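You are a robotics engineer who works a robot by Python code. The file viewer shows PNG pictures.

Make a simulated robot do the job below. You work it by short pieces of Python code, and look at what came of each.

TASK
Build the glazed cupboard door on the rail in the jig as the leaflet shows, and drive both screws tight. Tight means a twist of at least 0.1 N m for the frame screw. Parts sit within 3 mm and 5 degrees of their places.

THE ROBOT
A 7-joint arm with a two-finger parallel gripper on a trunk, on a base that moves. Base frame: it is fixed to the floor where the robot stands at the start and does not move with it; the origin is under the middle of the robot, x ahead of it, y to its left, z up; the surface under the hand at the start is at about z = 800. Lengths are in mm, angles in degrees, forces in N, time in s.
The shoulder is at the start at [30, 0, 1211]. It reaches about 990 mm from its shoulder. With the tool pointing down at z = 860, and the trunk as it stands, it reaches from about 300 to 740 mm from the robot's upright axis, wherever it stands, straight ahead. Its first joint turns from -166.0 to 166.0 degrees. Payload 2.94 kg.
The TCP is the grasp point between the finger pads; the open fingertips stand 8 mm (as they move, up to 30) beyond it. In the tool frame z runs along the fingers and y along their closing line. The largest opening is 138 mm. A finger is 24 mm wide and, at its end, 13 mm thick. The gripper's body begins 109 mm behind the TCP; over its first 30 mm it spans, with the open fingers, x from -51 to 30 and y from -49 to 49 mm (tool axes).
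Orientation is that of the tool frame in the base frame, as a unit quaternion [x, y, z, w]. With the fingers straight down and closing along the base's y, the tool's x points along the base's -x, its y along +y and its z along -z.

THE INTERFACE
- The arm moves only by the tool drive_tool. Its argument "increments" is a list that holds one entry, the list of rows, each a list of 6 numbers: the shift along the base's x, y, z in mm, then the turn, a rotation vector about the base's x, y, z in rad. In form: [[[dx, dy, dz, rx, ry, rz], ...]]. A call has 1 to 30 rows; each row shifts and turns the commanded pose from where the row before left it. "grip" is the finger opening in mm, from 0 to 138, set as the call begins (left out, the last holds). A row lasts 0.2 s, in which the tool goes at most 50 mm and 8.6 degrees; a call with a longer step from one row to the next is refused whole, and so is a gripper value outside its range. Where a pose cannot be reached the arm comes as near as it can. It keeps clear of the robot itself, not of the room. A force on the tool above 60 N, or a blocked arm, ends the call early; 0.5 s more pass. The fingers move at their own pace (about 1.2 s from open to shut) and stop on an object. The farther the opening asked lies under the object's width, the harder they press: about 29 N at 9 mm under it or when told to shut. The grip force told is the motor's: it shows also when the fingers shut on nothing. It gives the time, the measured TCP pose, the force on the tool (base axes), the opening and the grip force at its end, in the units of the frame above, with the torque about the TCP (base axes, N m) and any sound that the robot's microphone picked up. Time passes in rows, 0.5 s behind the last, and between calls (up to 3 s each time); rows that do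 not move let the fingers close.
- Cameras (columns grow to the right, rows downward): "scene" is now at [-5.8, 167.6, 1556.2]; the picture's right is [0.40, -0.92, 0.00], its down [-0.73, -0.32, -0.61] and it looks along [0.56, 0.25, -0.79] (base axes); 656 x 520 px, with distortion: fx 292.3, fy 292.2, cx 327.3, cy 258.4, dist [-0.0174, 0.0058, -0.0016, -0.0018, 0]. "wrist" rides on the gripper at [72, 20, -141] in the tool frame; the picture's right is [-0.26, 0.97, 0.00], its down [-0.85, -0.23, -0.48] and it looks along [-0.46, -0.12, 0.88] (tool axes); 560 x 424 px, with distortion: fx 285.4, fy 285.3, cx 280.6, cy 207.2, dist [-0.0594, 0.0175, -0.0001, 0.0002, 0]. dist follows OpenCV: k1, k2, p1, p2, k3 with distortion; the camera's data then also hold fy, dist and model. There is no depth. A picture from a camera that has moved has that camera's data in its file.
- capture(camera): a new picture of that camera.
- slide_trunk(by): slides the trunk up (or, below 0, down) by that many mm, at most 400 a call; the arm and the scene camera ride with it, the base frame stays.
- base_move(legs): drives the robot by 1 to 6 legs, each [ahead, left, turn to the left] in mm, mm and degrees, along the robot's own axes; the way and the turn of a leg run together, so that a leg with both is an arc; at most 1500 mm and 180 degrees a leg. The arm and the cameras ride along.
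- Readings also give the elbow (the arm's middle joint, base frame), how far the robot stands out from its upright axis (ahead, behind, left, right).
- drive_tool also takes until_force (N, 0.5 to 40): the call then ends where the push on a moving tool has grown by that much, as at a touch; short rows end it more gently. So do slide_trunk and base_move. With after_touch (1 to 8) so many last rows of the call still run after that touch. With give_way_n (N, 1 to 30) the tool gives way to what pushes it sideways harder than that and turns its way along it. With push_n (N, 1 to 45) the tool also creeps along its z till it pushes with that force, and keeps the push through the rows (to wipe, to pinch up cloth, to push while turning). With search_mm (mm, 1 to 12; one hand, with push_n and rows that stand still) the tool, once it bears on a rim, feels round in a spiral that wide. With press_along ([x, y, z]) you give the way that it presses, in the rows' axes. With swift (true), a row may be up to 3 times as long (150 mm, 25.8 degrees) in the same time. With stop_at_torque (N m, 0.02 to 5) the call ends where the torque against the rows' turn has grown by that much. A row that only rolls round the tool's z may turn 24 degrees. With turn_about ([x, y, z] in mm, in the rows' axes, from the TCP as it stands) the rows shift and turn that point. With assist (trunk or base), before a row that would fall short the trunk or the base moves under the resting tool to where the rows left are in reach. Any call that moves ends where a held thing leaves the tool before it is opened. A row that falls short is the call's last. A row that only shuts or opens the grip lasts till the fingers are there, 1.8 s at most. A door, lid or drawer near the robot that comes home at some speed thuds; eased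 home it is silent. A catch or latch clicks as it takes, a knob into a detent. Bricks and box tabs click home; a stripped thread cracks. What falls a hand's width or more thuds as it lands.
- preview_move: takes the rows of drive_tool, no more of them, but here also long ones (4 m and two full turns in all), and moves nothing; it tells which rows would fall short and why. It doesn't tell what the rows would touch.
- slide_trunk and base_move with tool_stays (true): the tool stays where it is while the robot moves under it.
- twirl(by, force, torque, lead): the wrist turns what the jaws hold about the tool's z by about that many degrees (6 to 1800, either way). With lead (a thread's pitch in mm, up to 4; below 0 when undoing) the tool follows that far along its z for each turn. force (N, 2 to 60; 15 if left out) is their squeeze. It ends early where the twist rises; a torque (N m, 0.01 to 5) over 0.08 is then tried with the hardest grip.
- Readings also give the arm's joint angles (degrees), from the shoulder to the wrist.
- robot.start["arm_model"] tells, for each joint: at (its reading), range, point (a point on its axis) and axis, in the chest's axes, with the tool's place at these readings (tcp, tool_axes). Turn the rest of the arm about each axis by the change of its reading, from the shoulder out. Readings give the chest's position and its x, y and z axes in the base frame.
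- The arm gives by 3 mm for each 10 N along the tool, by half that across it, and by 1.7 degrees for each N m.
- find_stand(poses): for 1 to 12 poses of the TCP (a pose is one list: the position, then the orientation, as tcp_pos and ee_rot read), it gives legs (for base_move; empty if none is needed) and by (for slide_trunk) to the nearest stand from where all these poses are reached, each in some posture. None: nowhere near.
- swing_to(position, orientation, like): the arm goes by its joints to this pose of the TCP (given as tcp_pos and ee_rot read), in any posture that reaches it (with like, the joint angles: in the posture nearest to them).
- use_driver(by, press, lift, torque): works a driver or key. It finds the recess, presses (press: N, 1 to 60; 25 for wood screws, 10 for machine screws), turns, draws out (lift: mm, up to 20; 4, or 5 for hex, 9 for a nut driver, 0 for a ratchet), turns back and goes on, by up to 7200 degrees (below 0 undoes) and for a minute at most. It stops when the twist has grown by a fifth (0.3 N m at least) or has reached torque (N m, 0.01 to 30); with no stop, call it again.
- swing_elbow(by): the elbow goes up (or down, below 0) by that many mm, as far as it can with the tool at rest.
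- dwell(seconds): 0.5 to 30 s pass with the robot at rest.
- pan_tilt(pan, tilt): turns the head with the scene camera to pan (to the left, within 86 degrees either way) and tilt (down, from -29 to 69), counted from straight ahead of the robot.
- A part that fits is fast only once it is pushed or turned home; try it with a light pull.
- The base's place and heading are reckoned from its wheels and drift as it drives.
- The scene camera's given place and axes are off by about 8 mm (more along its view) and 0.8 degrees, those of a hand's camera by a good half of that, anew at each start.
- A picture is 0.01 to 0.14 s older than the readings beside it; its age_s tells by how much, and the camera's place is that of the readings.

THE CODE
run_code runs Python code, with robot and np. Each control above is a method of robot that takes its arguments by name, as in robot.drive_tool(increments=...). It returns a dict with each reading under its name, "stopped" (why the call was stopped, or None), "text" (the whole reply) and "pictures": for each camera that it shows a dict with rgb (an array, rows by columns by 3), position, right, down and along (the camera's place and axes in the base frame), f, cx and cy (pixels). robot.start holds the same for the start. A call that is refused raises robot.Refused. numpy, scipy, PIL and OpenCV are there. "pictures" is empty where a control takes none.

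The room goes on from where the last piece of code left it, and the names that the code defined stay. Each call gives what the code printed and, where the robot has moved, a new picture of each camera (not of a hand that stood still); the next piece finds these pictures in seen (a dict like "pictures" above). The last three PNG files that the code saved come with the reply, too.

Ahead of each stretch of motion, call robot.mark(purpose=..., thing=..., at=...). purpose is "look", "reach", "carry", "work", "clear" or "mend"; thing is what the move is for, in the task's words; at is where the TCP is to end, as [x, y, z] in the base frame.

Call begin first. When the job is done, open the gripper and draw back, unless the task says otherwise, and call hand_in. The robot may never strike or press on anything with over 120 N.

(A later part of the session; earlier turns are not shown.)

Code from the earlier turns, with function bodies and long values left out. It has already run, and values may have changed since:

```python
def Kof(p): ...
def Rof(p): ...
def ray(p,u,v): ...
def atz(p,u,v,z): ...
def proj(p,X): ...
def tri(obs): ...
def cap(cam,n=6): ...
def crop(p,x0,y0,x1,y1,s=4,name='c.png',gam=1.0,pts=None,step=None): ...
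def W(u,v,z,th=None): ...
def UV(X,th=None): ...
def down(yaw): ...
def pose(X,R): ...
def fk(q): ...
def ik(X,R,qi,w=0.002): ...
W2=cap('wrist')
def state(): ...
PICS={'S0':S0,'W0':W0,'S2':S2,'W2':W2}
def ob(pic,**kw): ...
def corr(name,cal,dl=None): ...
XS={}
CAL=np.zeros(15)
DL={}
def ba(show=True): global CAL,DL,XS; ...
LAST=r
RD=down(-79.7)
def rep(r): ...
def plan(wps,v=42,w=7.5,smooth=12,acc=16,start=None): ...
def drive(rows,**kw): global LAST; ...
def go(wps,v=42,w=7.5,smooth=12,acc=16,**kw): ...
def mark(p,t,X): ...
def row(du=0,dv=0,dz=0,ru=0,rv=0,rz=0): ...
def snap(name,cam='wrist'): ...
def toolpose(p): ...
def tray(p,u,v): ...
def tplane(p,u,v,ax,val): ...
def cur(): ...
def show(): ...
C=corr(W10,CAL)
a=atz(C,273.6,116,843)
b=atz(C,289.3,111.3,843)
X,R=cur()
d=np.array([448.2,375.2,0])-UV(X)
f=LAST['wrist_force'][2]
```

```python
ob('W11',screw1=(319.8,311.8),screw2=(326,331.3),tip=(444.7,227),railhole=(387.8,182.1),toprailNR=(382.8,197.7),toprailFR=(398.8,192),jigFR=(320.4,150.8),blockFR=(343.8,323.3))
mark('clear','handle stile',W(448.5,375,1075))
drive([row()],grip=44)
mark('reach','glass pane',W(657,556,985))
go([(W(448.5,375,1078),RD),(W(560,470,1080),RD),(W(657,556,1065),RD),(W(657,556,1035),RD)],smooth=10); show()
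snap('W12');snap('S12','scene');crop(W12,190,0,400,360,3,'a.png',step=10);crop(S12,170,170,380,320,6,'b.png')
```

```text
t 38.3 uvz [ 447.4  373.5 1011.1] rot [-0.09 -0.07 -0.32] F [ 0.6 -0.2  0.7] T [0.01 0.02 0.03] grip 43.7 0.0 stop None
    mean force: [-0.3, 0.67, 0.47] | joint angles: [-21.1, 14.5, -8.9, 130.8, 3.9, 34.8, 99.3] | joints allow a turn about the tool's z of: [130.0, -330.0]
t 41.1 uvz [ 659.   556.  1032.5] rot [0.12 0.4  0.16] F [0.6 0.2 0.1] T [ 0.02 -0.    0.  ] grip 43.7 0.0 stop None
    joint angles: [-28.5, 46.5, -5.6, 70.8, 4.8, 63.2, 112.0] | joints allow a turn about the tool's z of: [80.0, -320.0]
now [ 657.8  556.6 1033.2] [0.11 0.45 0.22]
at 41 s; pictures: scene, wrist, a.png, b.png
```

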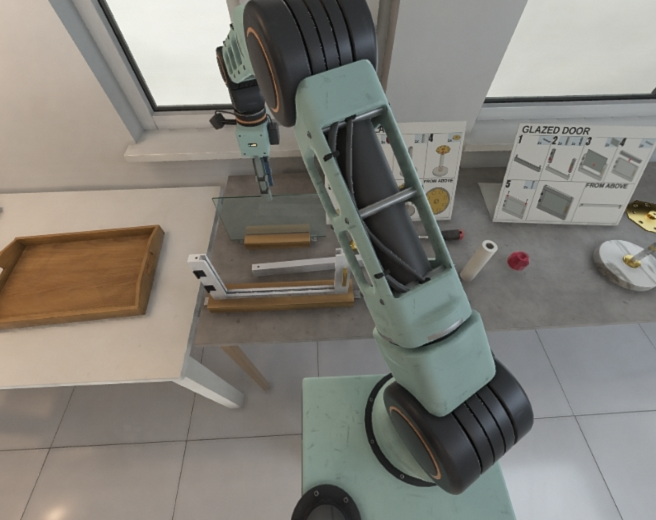

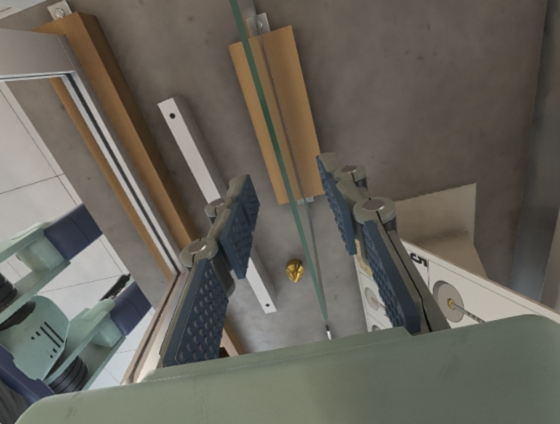

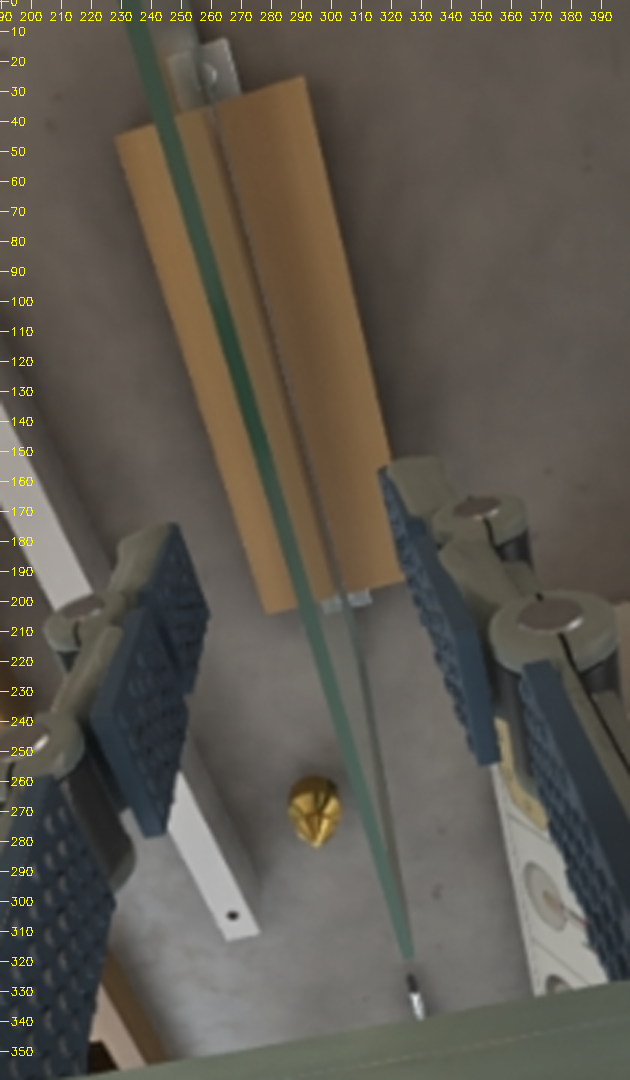

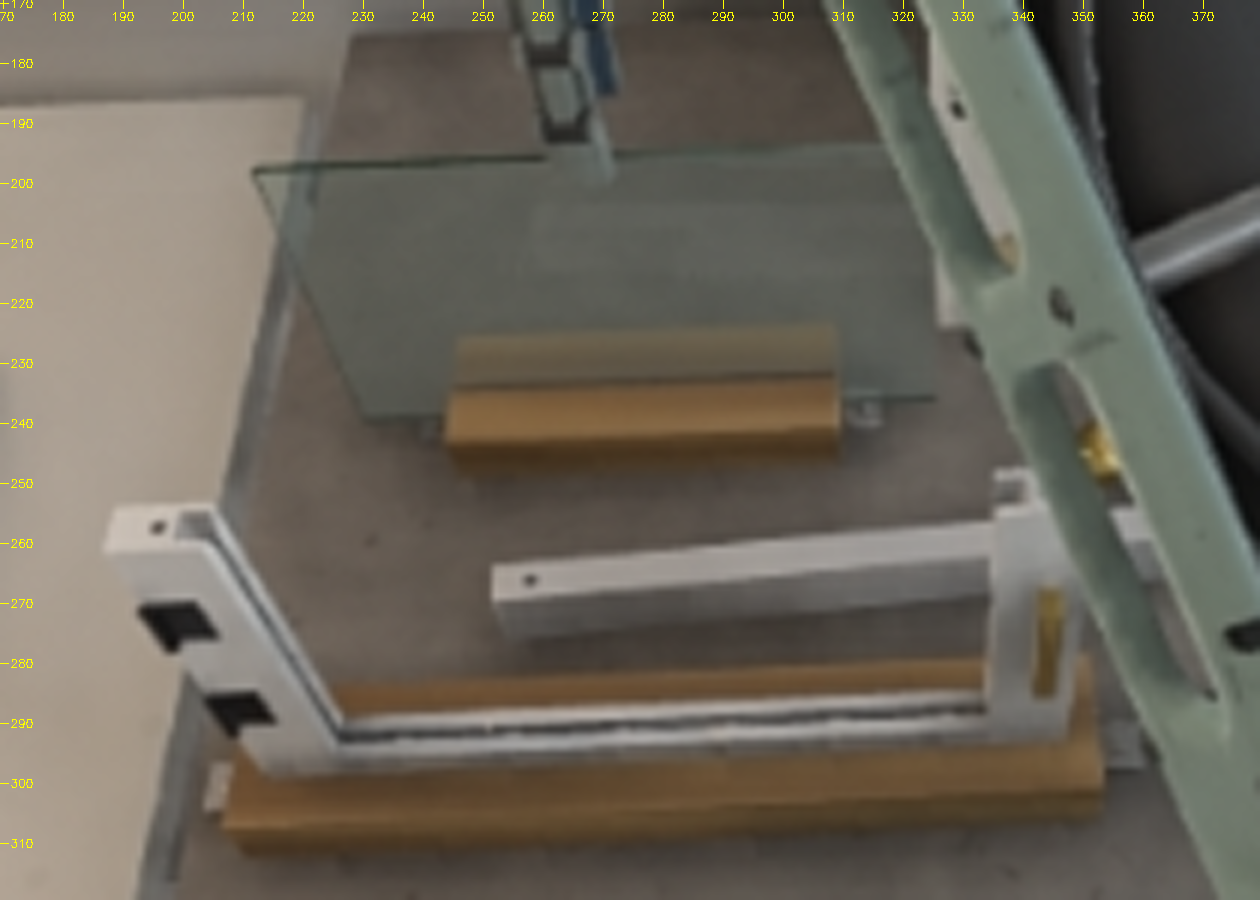

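```python
crop(W2,275,190,375,290,8,'a.png',gam=.7);crop(W12,140,80,340,340,4,'b.png',gam=.7,step=10)
ob('W12',paneTR=(325.6,320.2),railhole=(267.2,304.7),tip=(326,323.8))
ob('S0',paneTR=(299.7,193.2))
PICS.pop('S12')
C=corr(W12,CAL)
for z in (983,988):
    print([UV(atz(C,u,v,z)) for u,v in[(233,0),(277.3,150),(325.6,320.2)]])
print([UV(atz(C,u,v,830)) for u,v in[(228,45),(290.8,24.8),(278.5,204.3)]])
```

```text
[array([655.12, 663.88, 983.  ]), array([655.67, 573.31, 983.  ]), array([655.32, 397.75, 983.  ])]
[array([655.64, 662.93, 988.  ]), array([656.18, 574.71, 988.  ]), array([655.84, 403.72, 988.  ])]
[array([620.56, 655.82, 830.  ]), array([689.96, 655.96, 830.  ]), array([621.28, 456.76, 830.  ])]
at 41 s; pictures: a.png, b.png
```

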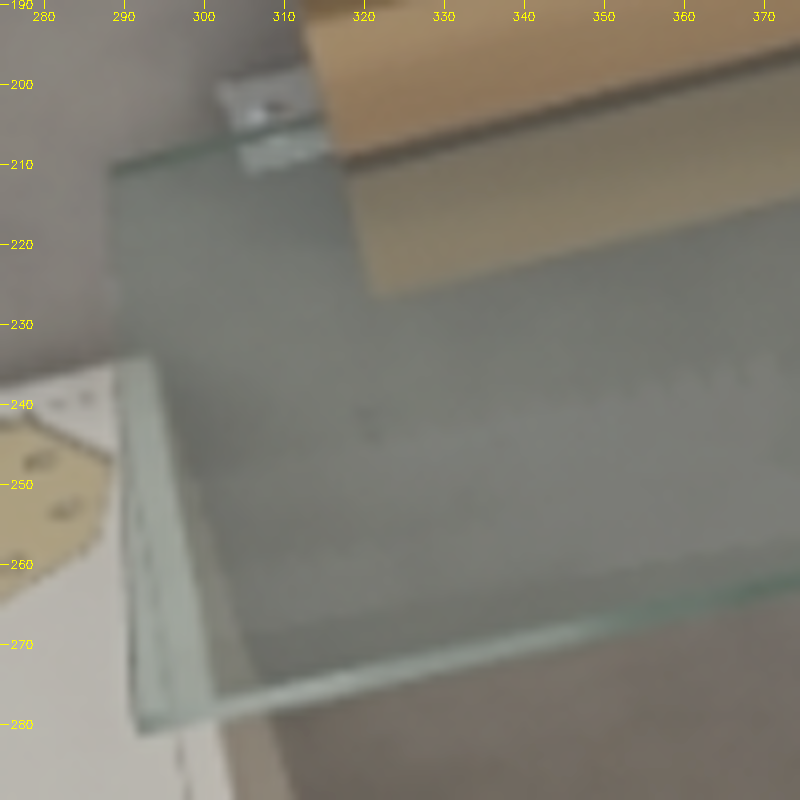

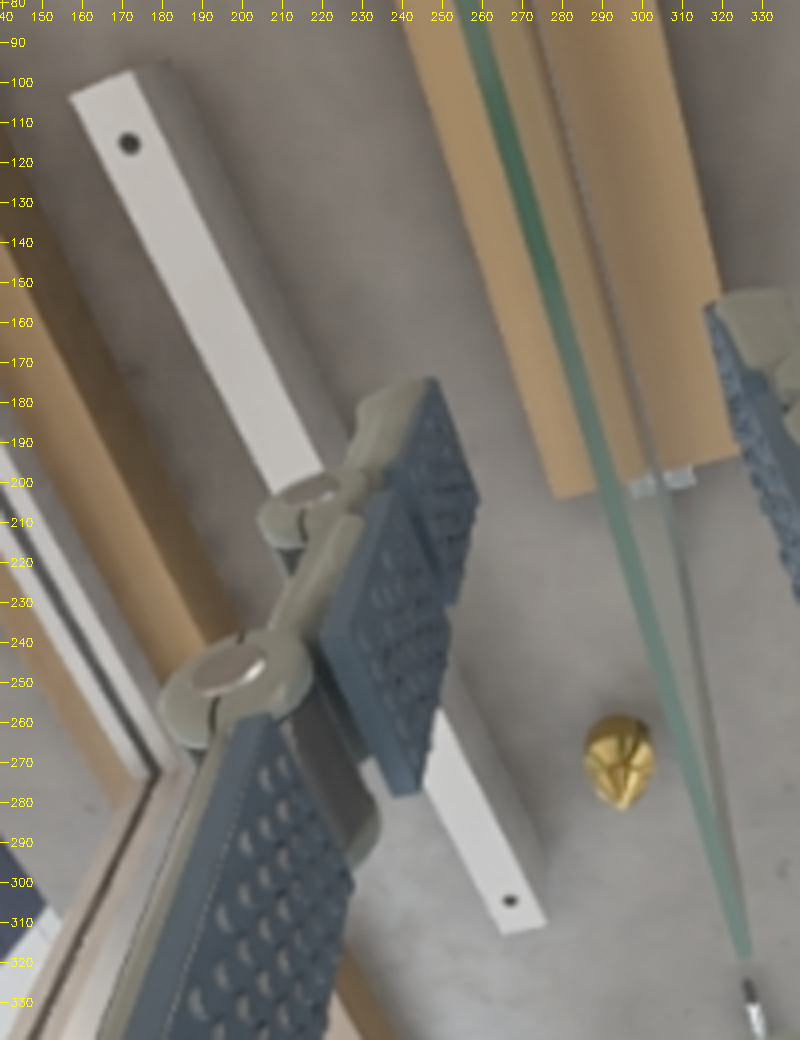

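```python
ob('W2',paneTR=(291.4,280.2),paneBR=(288,210.5))
ob('W12',railholeL=(171.9,115.4),toprailNL=(156.4,103.5),toprailFL=(172.8,96.8),toprailNR=(264.7,313.3),toprailFR=(276.6,310.5))
ba(False);print(CAL)
for n in DL: print(n,DL[n])
for k in ('paneTR','paneTL','paneBR','paneBL','railhole','railholeL','toprailNL','toprailNR','toprailFL','toprailFR','screw1','screw2','tip','hang'):print(k,UV(XS[k]))
```

```text
[-2.77  1.68 -0.06  0.43 -0.27  0.24  2.32  1.08  6.73 -0.34 -0.34 -0.43
  3.11  2.46  0.05]
S0 [-0.07 -0.11  0.02 -0.    0.02 -0.05]
W0 [ 0.08  0.13  0.01  0.04 -0.03  0.02]
S2 [ 0.08  0.07 -0.03 -0.01 -0.02  0.05]
W2 [-0.02 -0.1   0.12 -0.01 -0.02 -0.  ]
W3 [ 0.11  0.22 -0.01  0.05  0.01  0.02]
W4 [ 0.52 -0.12  0.63 -0.07 -0.01  0.01]
W6 [-0.28 -0.01 -0.19  0.07  0.06 -0.03]
S6 [ 0.02  0.01 -0.    0.01  0.    0.01]
W9 [-0.86  0.07 -0.1   0.01  0.05 -0.05]
W10 [-0.04 -0.41 -0.04 -0.09  0.01 -0.02]
W11 [-0.03  0.14 -0.16  0.1   0.01 -0.01]
W12 [ 0.29  0.09 -0.12  0.01 -0.11  0.04]
paneTR [656.96 404.62 988.42]
paneTL [656.9  708.14 985.81]
paneBR [656.49 405.24 806.14]
paneBL [653.22 707.09 807.63]
railhole [554.35 281.17 832.8 ]
railholeL [533.34 604.52 832.39]
toprailNL [521.95 621.95 832.99]
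toprailNR [545.19 262.42 833.64]
toprailFL [542.87 623.36 832.2 ]
toprailFR [565.8  264.18 833.29]
screw1 [428.93 104.3  849.95]
screw2 [429.42  59.52 850.42]
tip [637.79 171.18 802.23]
hang [635.71 -18.75 828.18]
at 41 s; pictures: none, as the robot has not moved
```

```python
go([(W(656.5,556.2,983.5),RD)],v=25,acc=14,grip=26); show()
snap('W13');PICS.pop('W13');crop(W13,190,0,400,360,3,'a.png',step=10)
```

```text
t 42.3 uvz [657.  555.  984.4] rot [ 0.07 -0.09  0.41] F [ 0.3  0.7 -0.6] T [-0.01  0.01  0.  ] grip 25.3 0.1 stop None
    joint angles: [-28.7, 49.4, -5.6, 73.9, 5.2, 56.8, 111.7] | joints allow a turn about the tool's z of: [80.0, -320.0]
now [657.4 554.2 985.1] [ 0.07 -0.11  0.25]
at 42 s; pictures: scene, wrist, a.png
```

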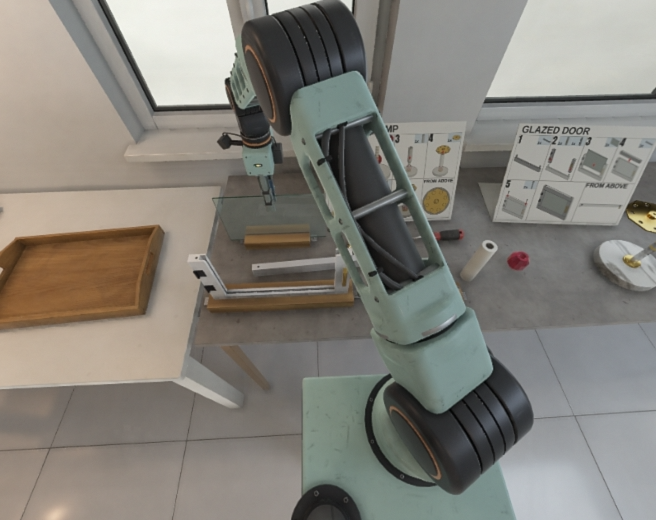

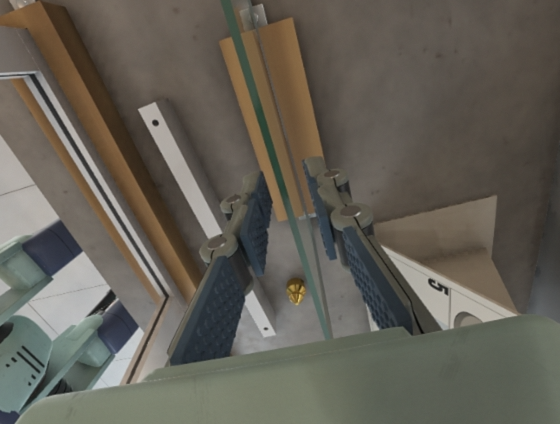

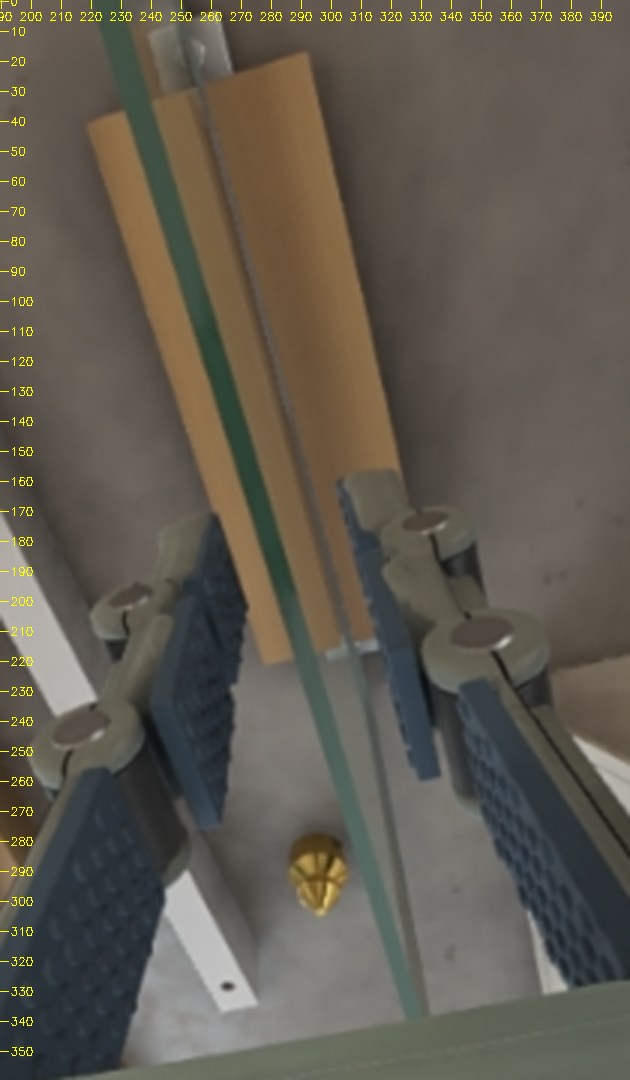

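```python
print(tplane(W13,227.5,0,2,-3),tplane(W13,328.5,338,2,-3))
drive([row(-1.3,1,0)]+[row()]*2,grip=0); show()
G=cur()
mark('carry','glass pane',W(448,533.5,1019))
a=UV(G[0])
go([(W(a[0],a[1],1060),RD),(W(620,550,1190),RD),(W(540,540,1228),RD),(W(448,533.5,1218),RD)],v=36,acc=12,smooth=16); show()
snap('W14');snap('S14','scene');crop(W14,190,0,400,360,3,'a.png',step=10);crop(S14,130,130,380,320,5,'b.png',step=10)
```

```text
[97.95  1.18 -3.  ] [-114.93    1.24   -3.  ]
t 43.0 uvz [654.  554.3 984.5] rot [ 0.15 -0.18 -0.16] F [-0.7  0.8  0. ] T [0.   0.   0.15] grip 3.9 27.6 stop None
    mean force: [0.06, -0.43, -0.13] | joint angles: [-28.9, 49.2, -5.7, 74.3, 5.2, 56.6, 112.1] | joints allow a turn about the tool's z of: [80.0, -320.0]
now [655.9 554.7 984.7] [ 0.04 -0.13 -0.09]
t 46.3 uvz [ 447.6  533.6 1218.9] rot [ 0.06 -0.25  0.16] F [-0.  -0.2 -4.8] T [ 0.01  0.01 -0.02] grip 3.9 27.2 stop None
    joint angles: [-39.8, 6.0, -5.0, 101.8, 0.5, 72.0, 124.2] | joints allow a turn about the tool's z of: [50.0, -300.0]
now [ 448.4  534.6 1218.6] [ 0.01 -0.1   0.23]
at 46 s; pictures: scene, wrist, a.png, b.png
```

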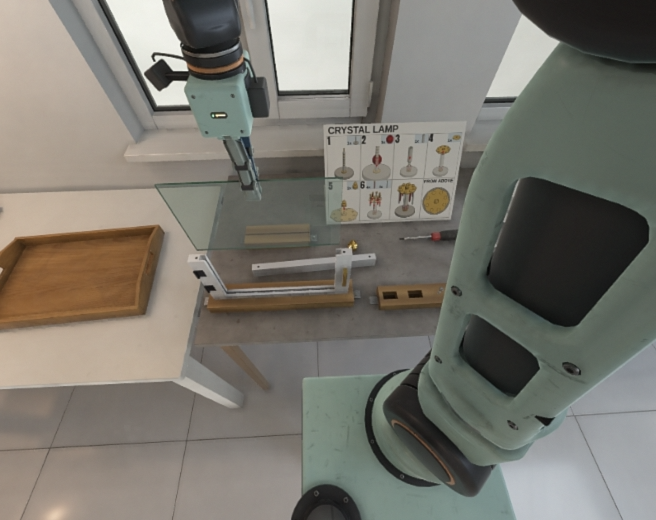

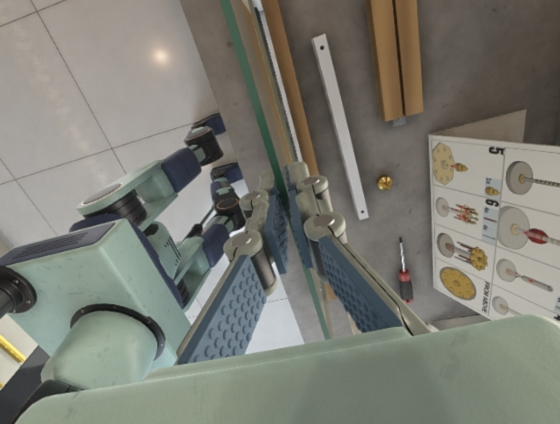

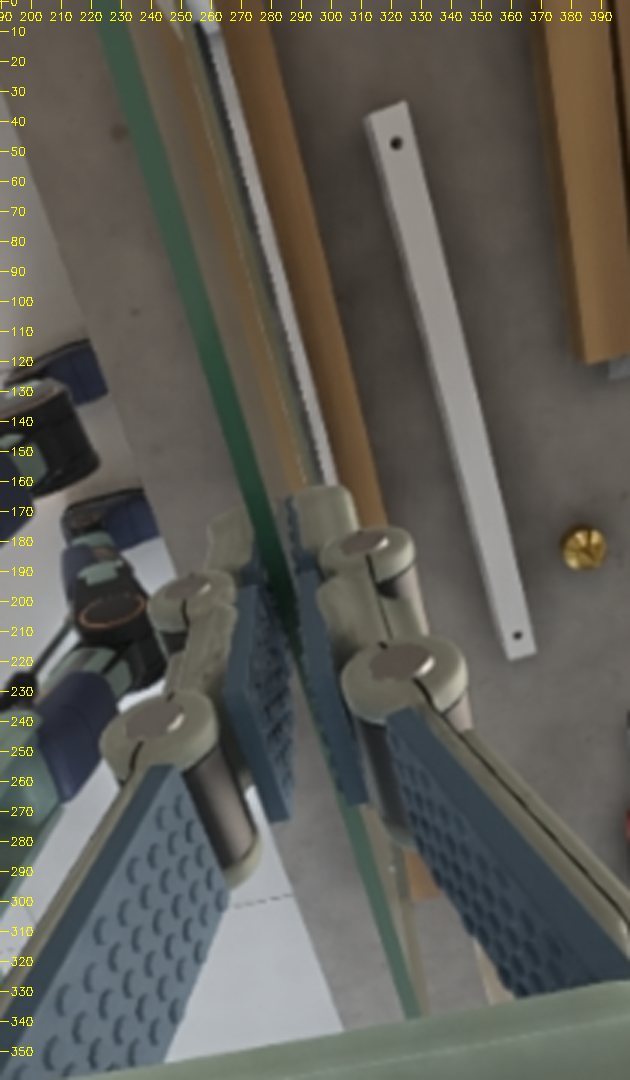

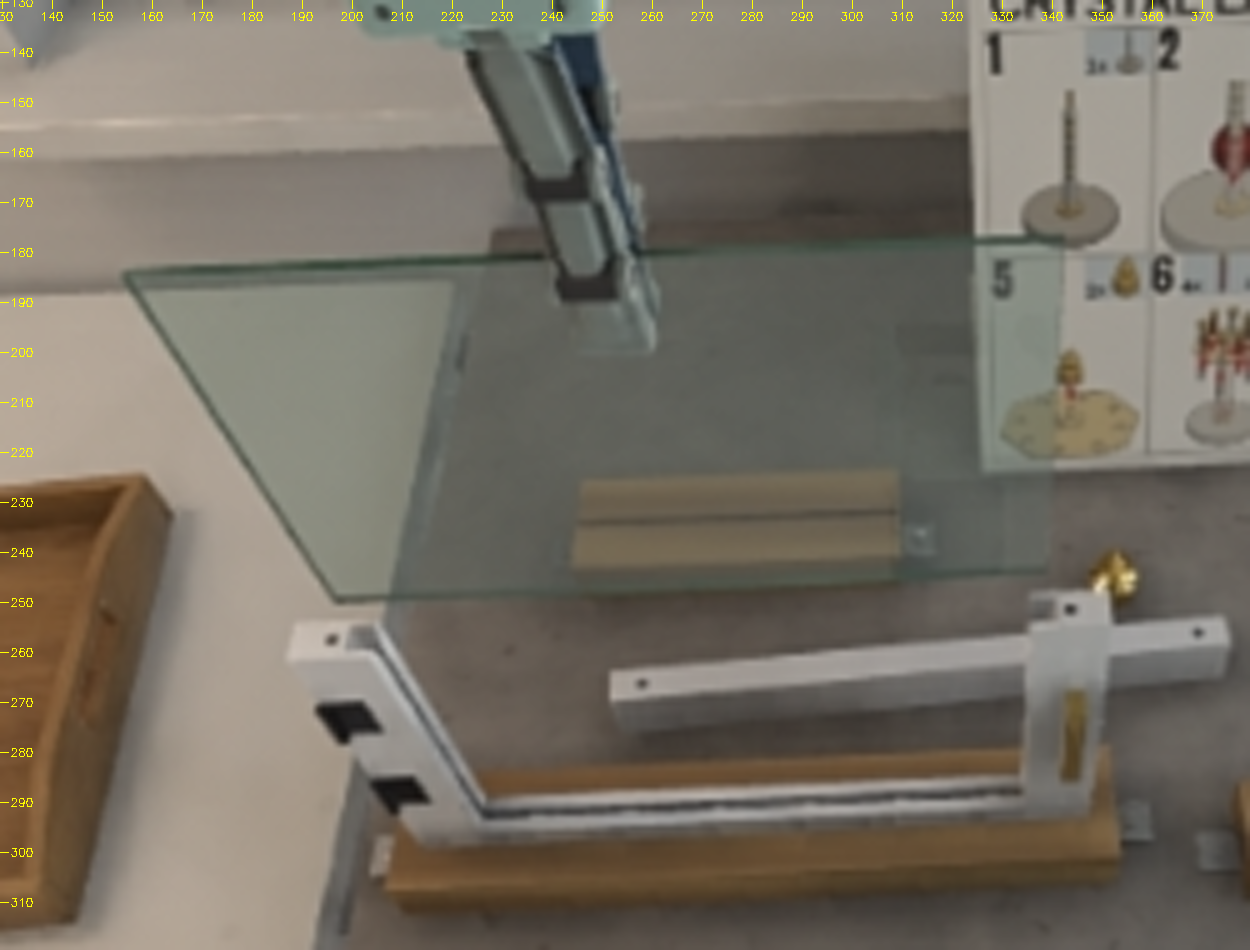

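```python
def atu(p,u,v,U):
    o,d=ray(p,u,v);o=UV(o);d=UV(d);return o+d*(U-o[0])/d[0]
C=corr(S14,CAL)
print('holes',atu(C,195.9,257.4,448),atu(C,343.7,251.3,448))
print('pane',atu(C,196.5,249.8,448),atu(C,339.3,243.6,448),atu(C,154,184.2,448),atu(C,342.6,177,448))
C=corr(W14,CAL)
print('bottom edge',[UV(atz(C,u,v,1040)) for u,v in[(252,20),(270,92),(288,155)]],'groove',[UV(atz(C,u,v,843)) for u,v in[(258,20),(272.5,80)]])
crop(W14,225,0,305,70,12,'a.png',gam=.7);crop(S14,180,235,220,270,20,'b.png',step=5);crop(S14,320,230,360,265,20,'c.png',step=5)
```

```text
holes [ 448.    698.26 1011.01] [ 448.    372.01 1013.32]
pane [ 448.    686.51 1039.21] [ 448.    382.8  1042.68] [ 448.    687.07 1221.36] [ 448.    383.46 1223.85]
bottom edge [array([ 446.5 ,  645.67, 1040.  ]), array([ 444.83,  577.88, 1040.  ]), array([ 445.69,  506.1 , 1040.  ])] groove [array([444.49, 667.6 , 843.  ]), array([442.19, 577.85, 843.  ])]
at 46 s; pictures: a.png, b.png, c.png
```

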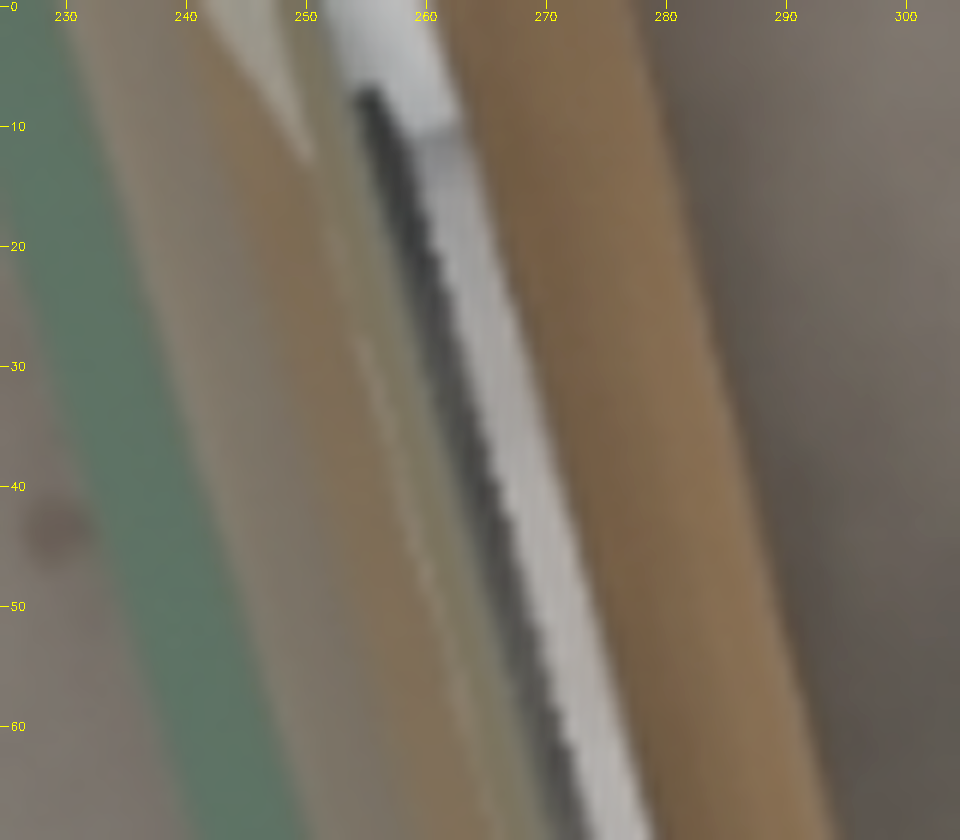

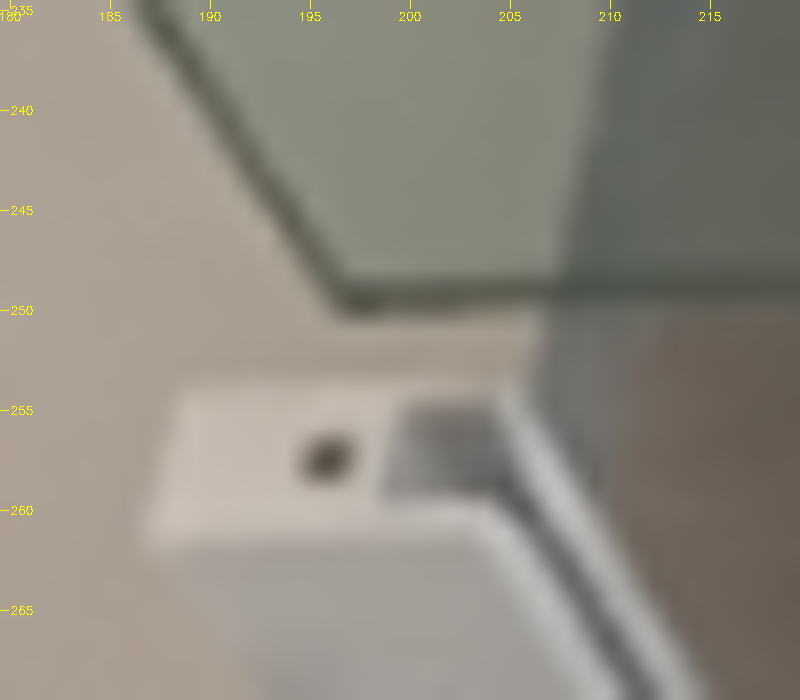

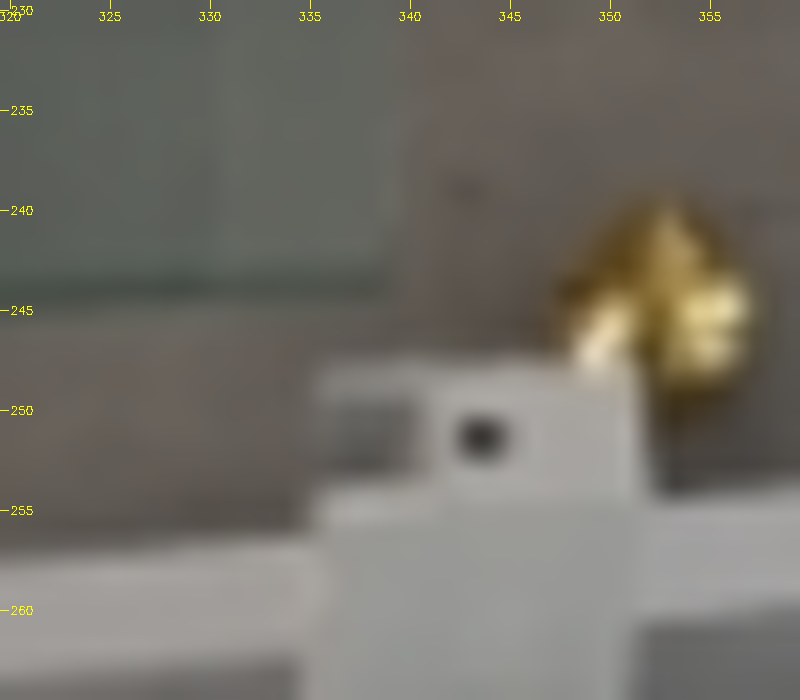

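```python
for k in ('W14','S14'): PICS.pop(k,None)
drive([row(-0.3,0.3,-10,rz=-0.1)]+[row(dz=-10)]*17,until_force=5); show()
```

```text
t 53.9 uvz [ 447.1  533.8 1039.2] rot [-0.01 -0.16  0.16] F [-0.7  0.4 -6.7] T [-0.01  0.    0.01] grip 3.9 27.1 stop None
    joint angles: [-38.9, 18.8, -4.3, 117.6, 1.9, 43.6, 122.9] | joints allow a turn about the tool's z of: [100.0, -350.0]
now [ 446.4  534.8 1039.3] [ 0.02 -0.03  0.2 ]
at 54 s; pictures: scene, wrist
```

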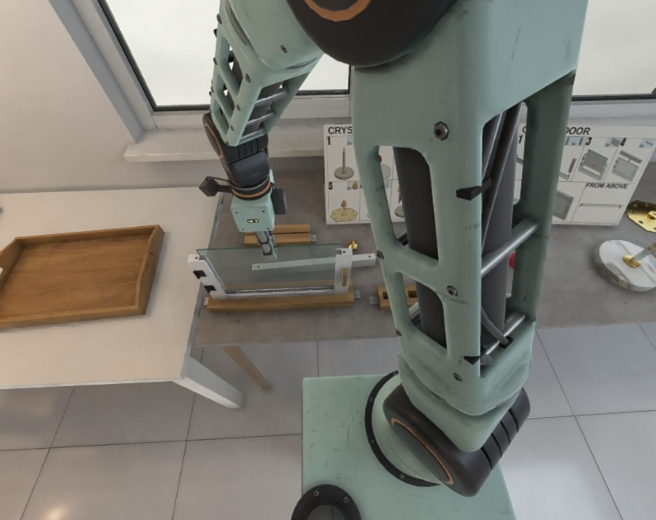

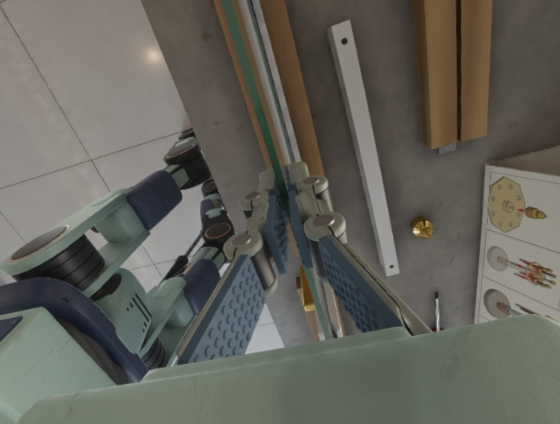

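```python
drive([row(0.6,0,-5)]+[row(dz=-5)]+[row(dz=-3)]*2+[row(dz=-2)]*7,until_force=11); show()
snap('W15');snap('S15','scene');crop(S15,170,220,380,320,6,'b.png');crop(W15,200,0,420,300,4,'a.png',step=10)
```

```text
t 56.4 uvz [ 447.1  535.3 1017.5] rot [ 0.06 -0.25  0.16] F [-0.3 -0.4 -3.1] T [-0.08 -0.01 -0.02] grip 3.9 27.1 stop stopped in row 10: the force on the tool changed by as much as was asked; the commanded pose now lies on the row's line, as far along as the tool got
    joint angles: [-38.8, 21.4, -4.2, 118.3, 2.3, 40.2, 122.6] | joints allow a turn about the tool's z of: [100.0, -350.0] | stopped in row 10: the force on the tool changed by as much as was asked; the commanded pose now lies on the row's line, as far along as the tool got
now [ 448.8  535.8 1016.4] [ 0.06 -0.13  0.26]
at 56 s; pictures: scene, wrist, b.png, a.png
```

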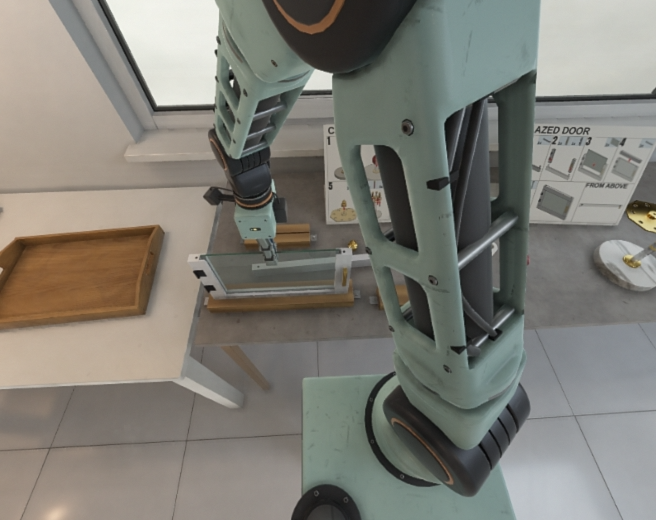

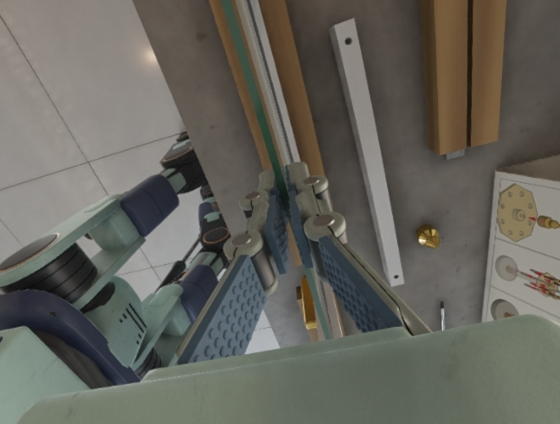

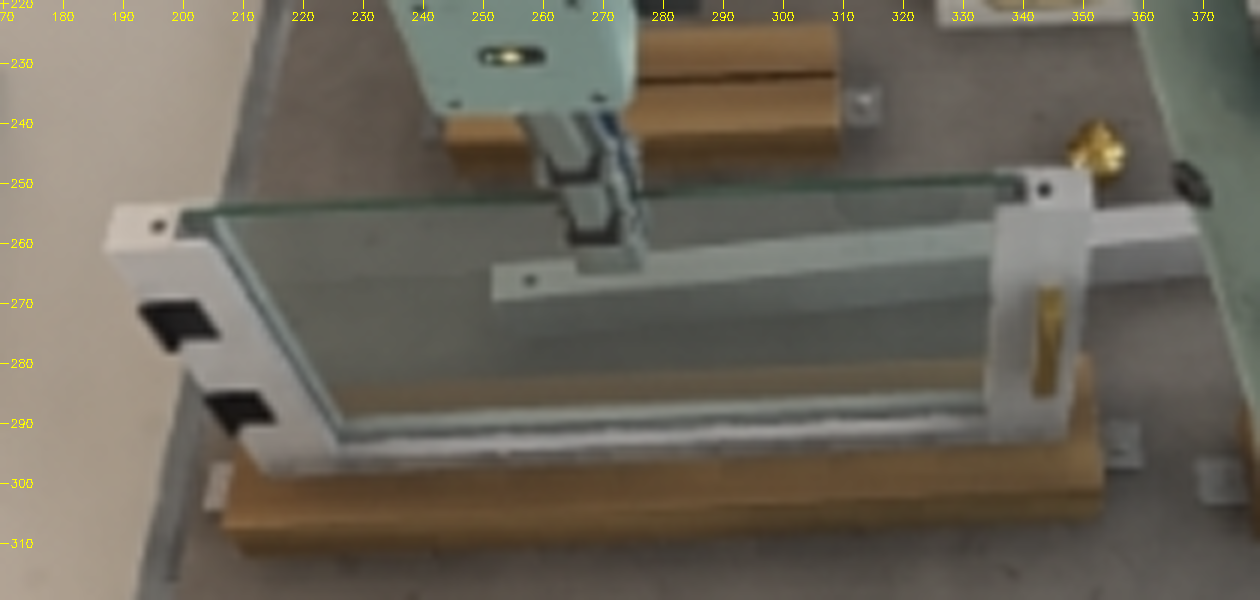

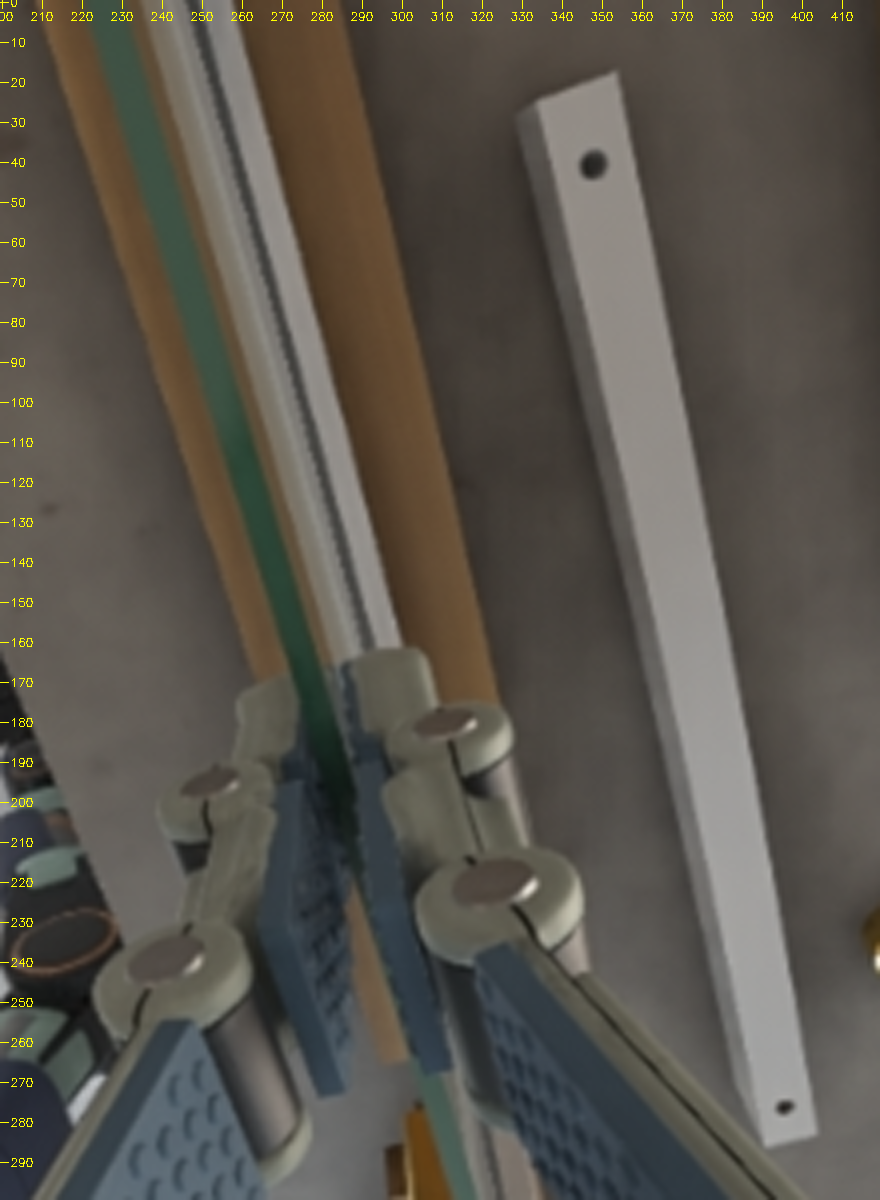

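```python
PICS.pop('S15',None)
ob('W15',railholeL=(347.8,40.5),railhole=(395.8,276.2),toprailNL=(332.8,25.3),toprailFL=(353.6,17),toprailNR=(390.3,286.3),toprailFR=(403.8,283))
mark('clear','glass pane',W(448,535,1075))
drive([row()],grip=44)
RT=down(-79.7+3.7)
T=W(544,442.8,838)
mark('reach','top rail',T)
wps=[(W(448.5,535.5,1080),RD),(W(546,470,1085),RT),(W(546,443,980),RT),(T,RT)]
print(robot.preview_move(increments=[plan(wps,v=38,acc=12,smooth=12)])['text'])
go(wps,v=38,acc=12,smooth=12); show()
snap('W16');crop(W16,190,0,400,360,3,'a.png',step=10)
```

```text
t 57.2 uvz [ 447.2  535.3 1017.5] rot [ 0.06 -0.25  0.16] F [ 0.2  0.8 -0.3] T [-0.01  0.    0.  ] grip 44.0 0.1 stop None
    mean force: [-0.49, 0.02, -0.67] | joint angles: [-38.8, 21.4, -4.2, 118.3, 2.3, 40.1, 122.6] | joints allow a turn about the tool's z of: [100.0, -350.0]
every row is in reach
t 60.7 uvz [542.7 439.4 839.1] rot [0.   0.   3.35] F [ 0.2  0.1 -0.1] T [ 0.   -0.04  0.04] grip 44.0 0.1 stop None
    joint angles: [-22.2, 49.1, -4.6, 108.4, 9.0, 22.9, 97.3] | joints allow a turn about the tool's z of: [120.0, -330.0]
now [543.  440.1 839.8] [-0.03 -0.01  3.53]
at 61 s; pictures: scene, wrist, a.png
```

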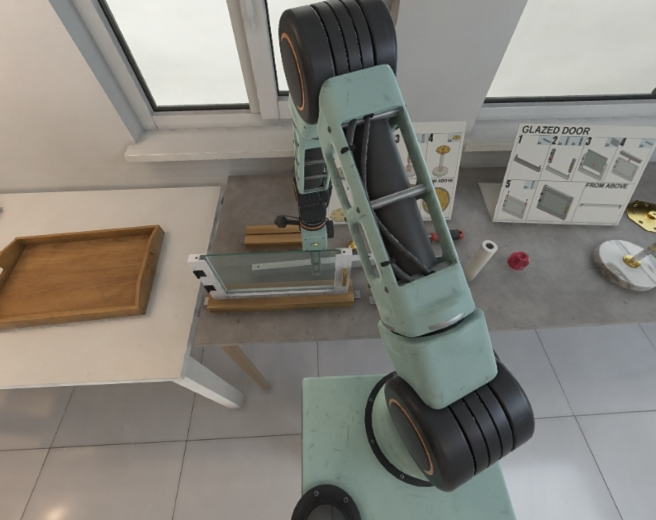

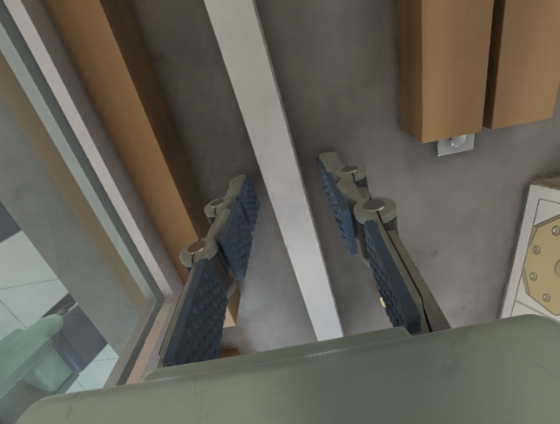

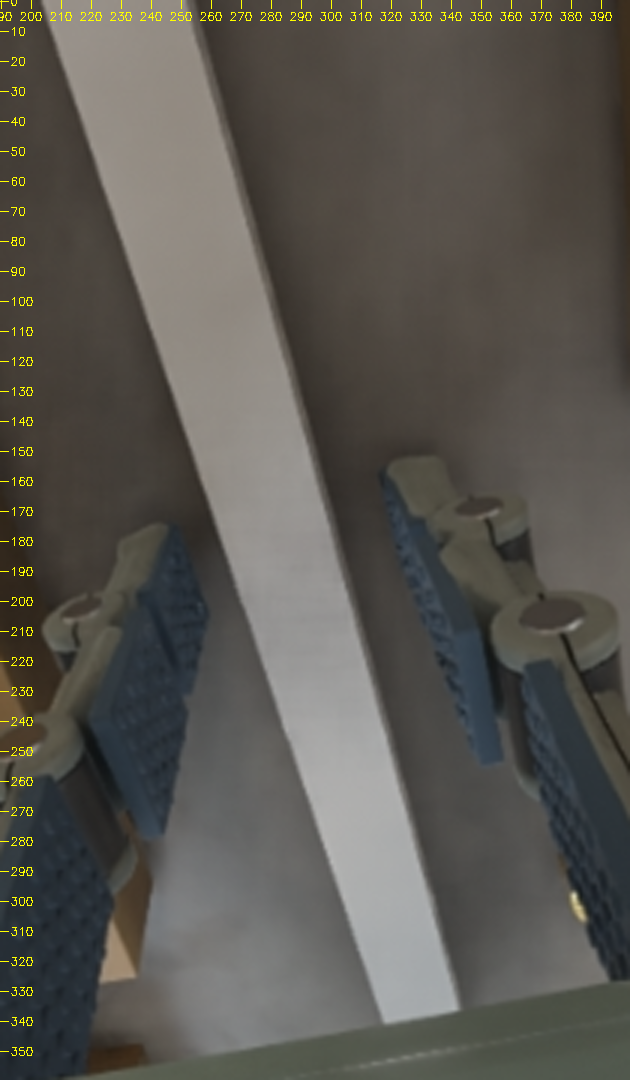

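```python
PICS.pop('W16')
print([tplane(W16,u,v,2,7) for u,v in[(203,0),(251,0),(317.7,341),(342.5,336)]])
drive([row(0.5,2,-1)]+[row()]*2,grip=0); show()
G=cur(); a=UV(G[0])
mark('carry','top rail',W(448,534,1052))
go([(W(a[0]+1,a[1],980),RT),(W(a[0]-2,480,1095),RD),(W(448,534,1098),RD),(W(448,534,1074),RD)],v=40,acc=12,smooth=10); show()
snap('W17');snap('S17','scene');crop(W17,190,0,400,360,3,'a.png',step=10);crop(S17,170,215,380,300,6,'b.png',step=10)
```

```text
[array([102.88, -10.22,   7.  ]), array([97.05,  9.93,  7.  ]), array([-129.58,   -8.88,    7.  ]), array([-129.02,   11.27,    7.  ])]
t 61.3 uvz [542.3 442.5 837.9] rot [0.   0.   3.35] F [-0.   1.1  0.3] T [0.12 0.04 0.03] grip 20.0 29.2 stop None
    mean force: [0.53, -0.04, -0.19] | joint angles: [-22.6, 49.3, -4.7, 108.2, 9.1, 22.9, 97.5] | joints allow a turn about the tool's z of: [120.0, -330.0]
now [544.4 443.  837.7] [-0.06  0.05  3.42]
t 64.5 uvz [ 445.1  532.5 1076.8] rot [ 0.16 -0.01 -0.16] F [ 0.2  0.9 -1. ] T [ 0.02  0.01 -0.04] grip 20.0 28.4 stop None
    joint angles: [-40.0, 14.9, -5.6, 115.8, 2.0, 49.4, 123.0] | joints allow a turn about the tool's z of: [50.0, -350.0]
now [ 445.7  533.8 1076.6] [ 0.03  0.   -0.04]
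at 64 s; pictures: scene, wrist, a.png, b.png
```

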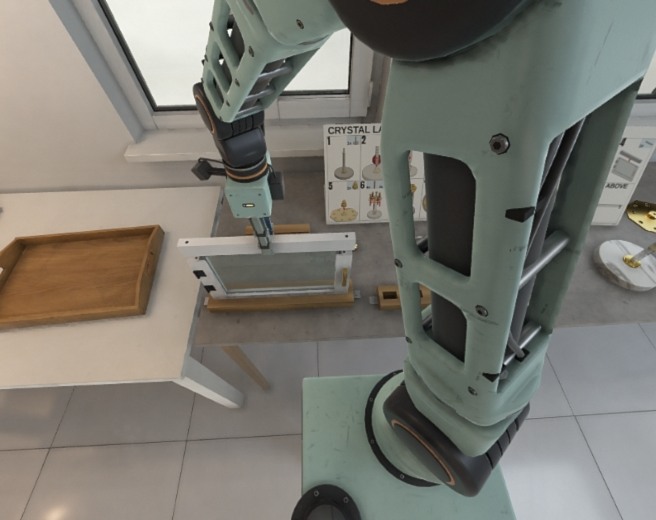

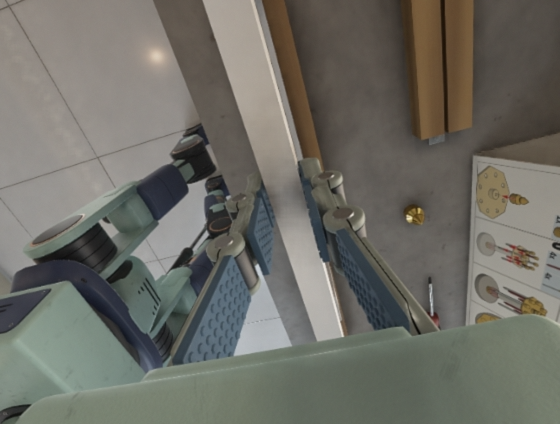

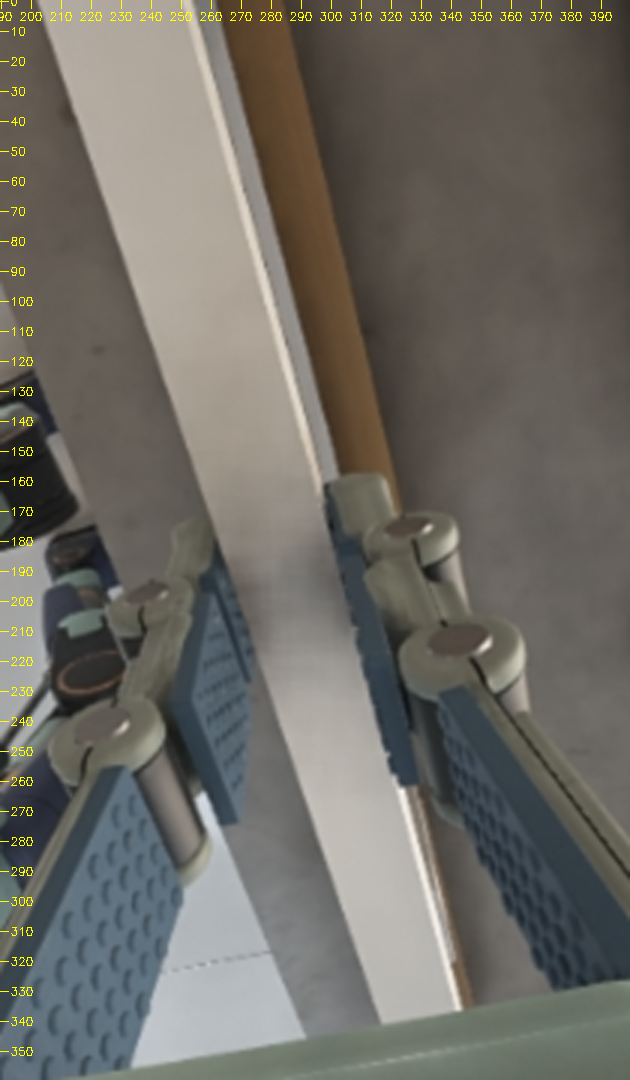

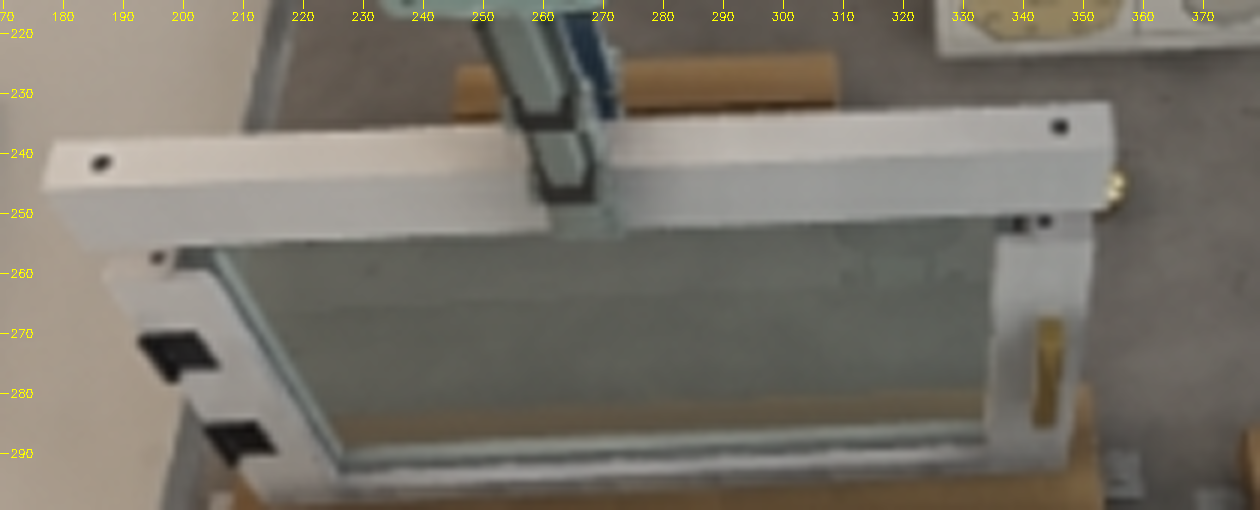

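```python
for k in ('W17','S17'): PICS.pop(k,None)
def blob(p,u,v,r=2.6,dark=True):
    g=p['rgb'].astype(float).mean(2)
    for it in range(4):
        x0,y0=int(round(u)),int(round(v));n=int(r)+2
        yy,xx=np.mgrid[y0-n:y0+n+1,x0-n:x0+n+1];a=g[y0-n:y0+n+1,x0-n:x0+n+1];d=np.hypot(xx-u,yy-v)
        bg=np.median(a[(d>r)&(d<r+1)]);w=np.clip((bg-a) if dark else (a-bg),0,None)*(d<=r);w=np.clip(w-.15*w.max(),0,None)
        u,v=(w*xx).sum()/w.sum(),(w*yy).sum()/w.sum()
    return u,v
for S in (S14,S15,S17):
    C=corr(S,CAL)
    a=blob(S,195.9,257.4);b=blob(S,343.7,251.3);print('stile holes',np.round(a,2),np.round(b,2),atu(C,*a,448),atu(C,*b,448))
a=blob(S17,186.3,241.6);b=blob(S17,346.2,235.6)
print('rail holes',a,b,atu(C,*a,445.7),atu(C,*b,445.7))
print([tplane(W17,u,v,2,5) for u,v in[(201.3,0),(250,0),(317,341),(341.8,336.5)]])
```

```text
stile holes [195.95 257.49] [343.62 251.45] [ 448.    698.29 1010.67] [ 448.    372.16 1012.74]
stile holes [195.97 257.27] [343.15 251.16] [ 448.    697.92 1011.24] [ 448.    373.06 1013.66]
stile holes [196.17 257.54] [342.89 251.57] [ 448.    697.81 1010.24] [ 448.    373.58 1012.15]
rail holes (np.float64(186.40123577054746), np.float64(241.7851596203624)) (np.float64(346.16906580493537), np.float64(235.7141598119859)) [ 445.7   694.55 1070.85] [ 445.7   369.61 1071.85]
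[array([102.66, -10.57,   5.  ]), array([96.82,  9.61,  5.  ]), array([-126.73,   -9.07,    5.  ]), array([-126.77,   10.72,    5.  ])]
at 64 s; pictures: none, as the robot has not moved
```

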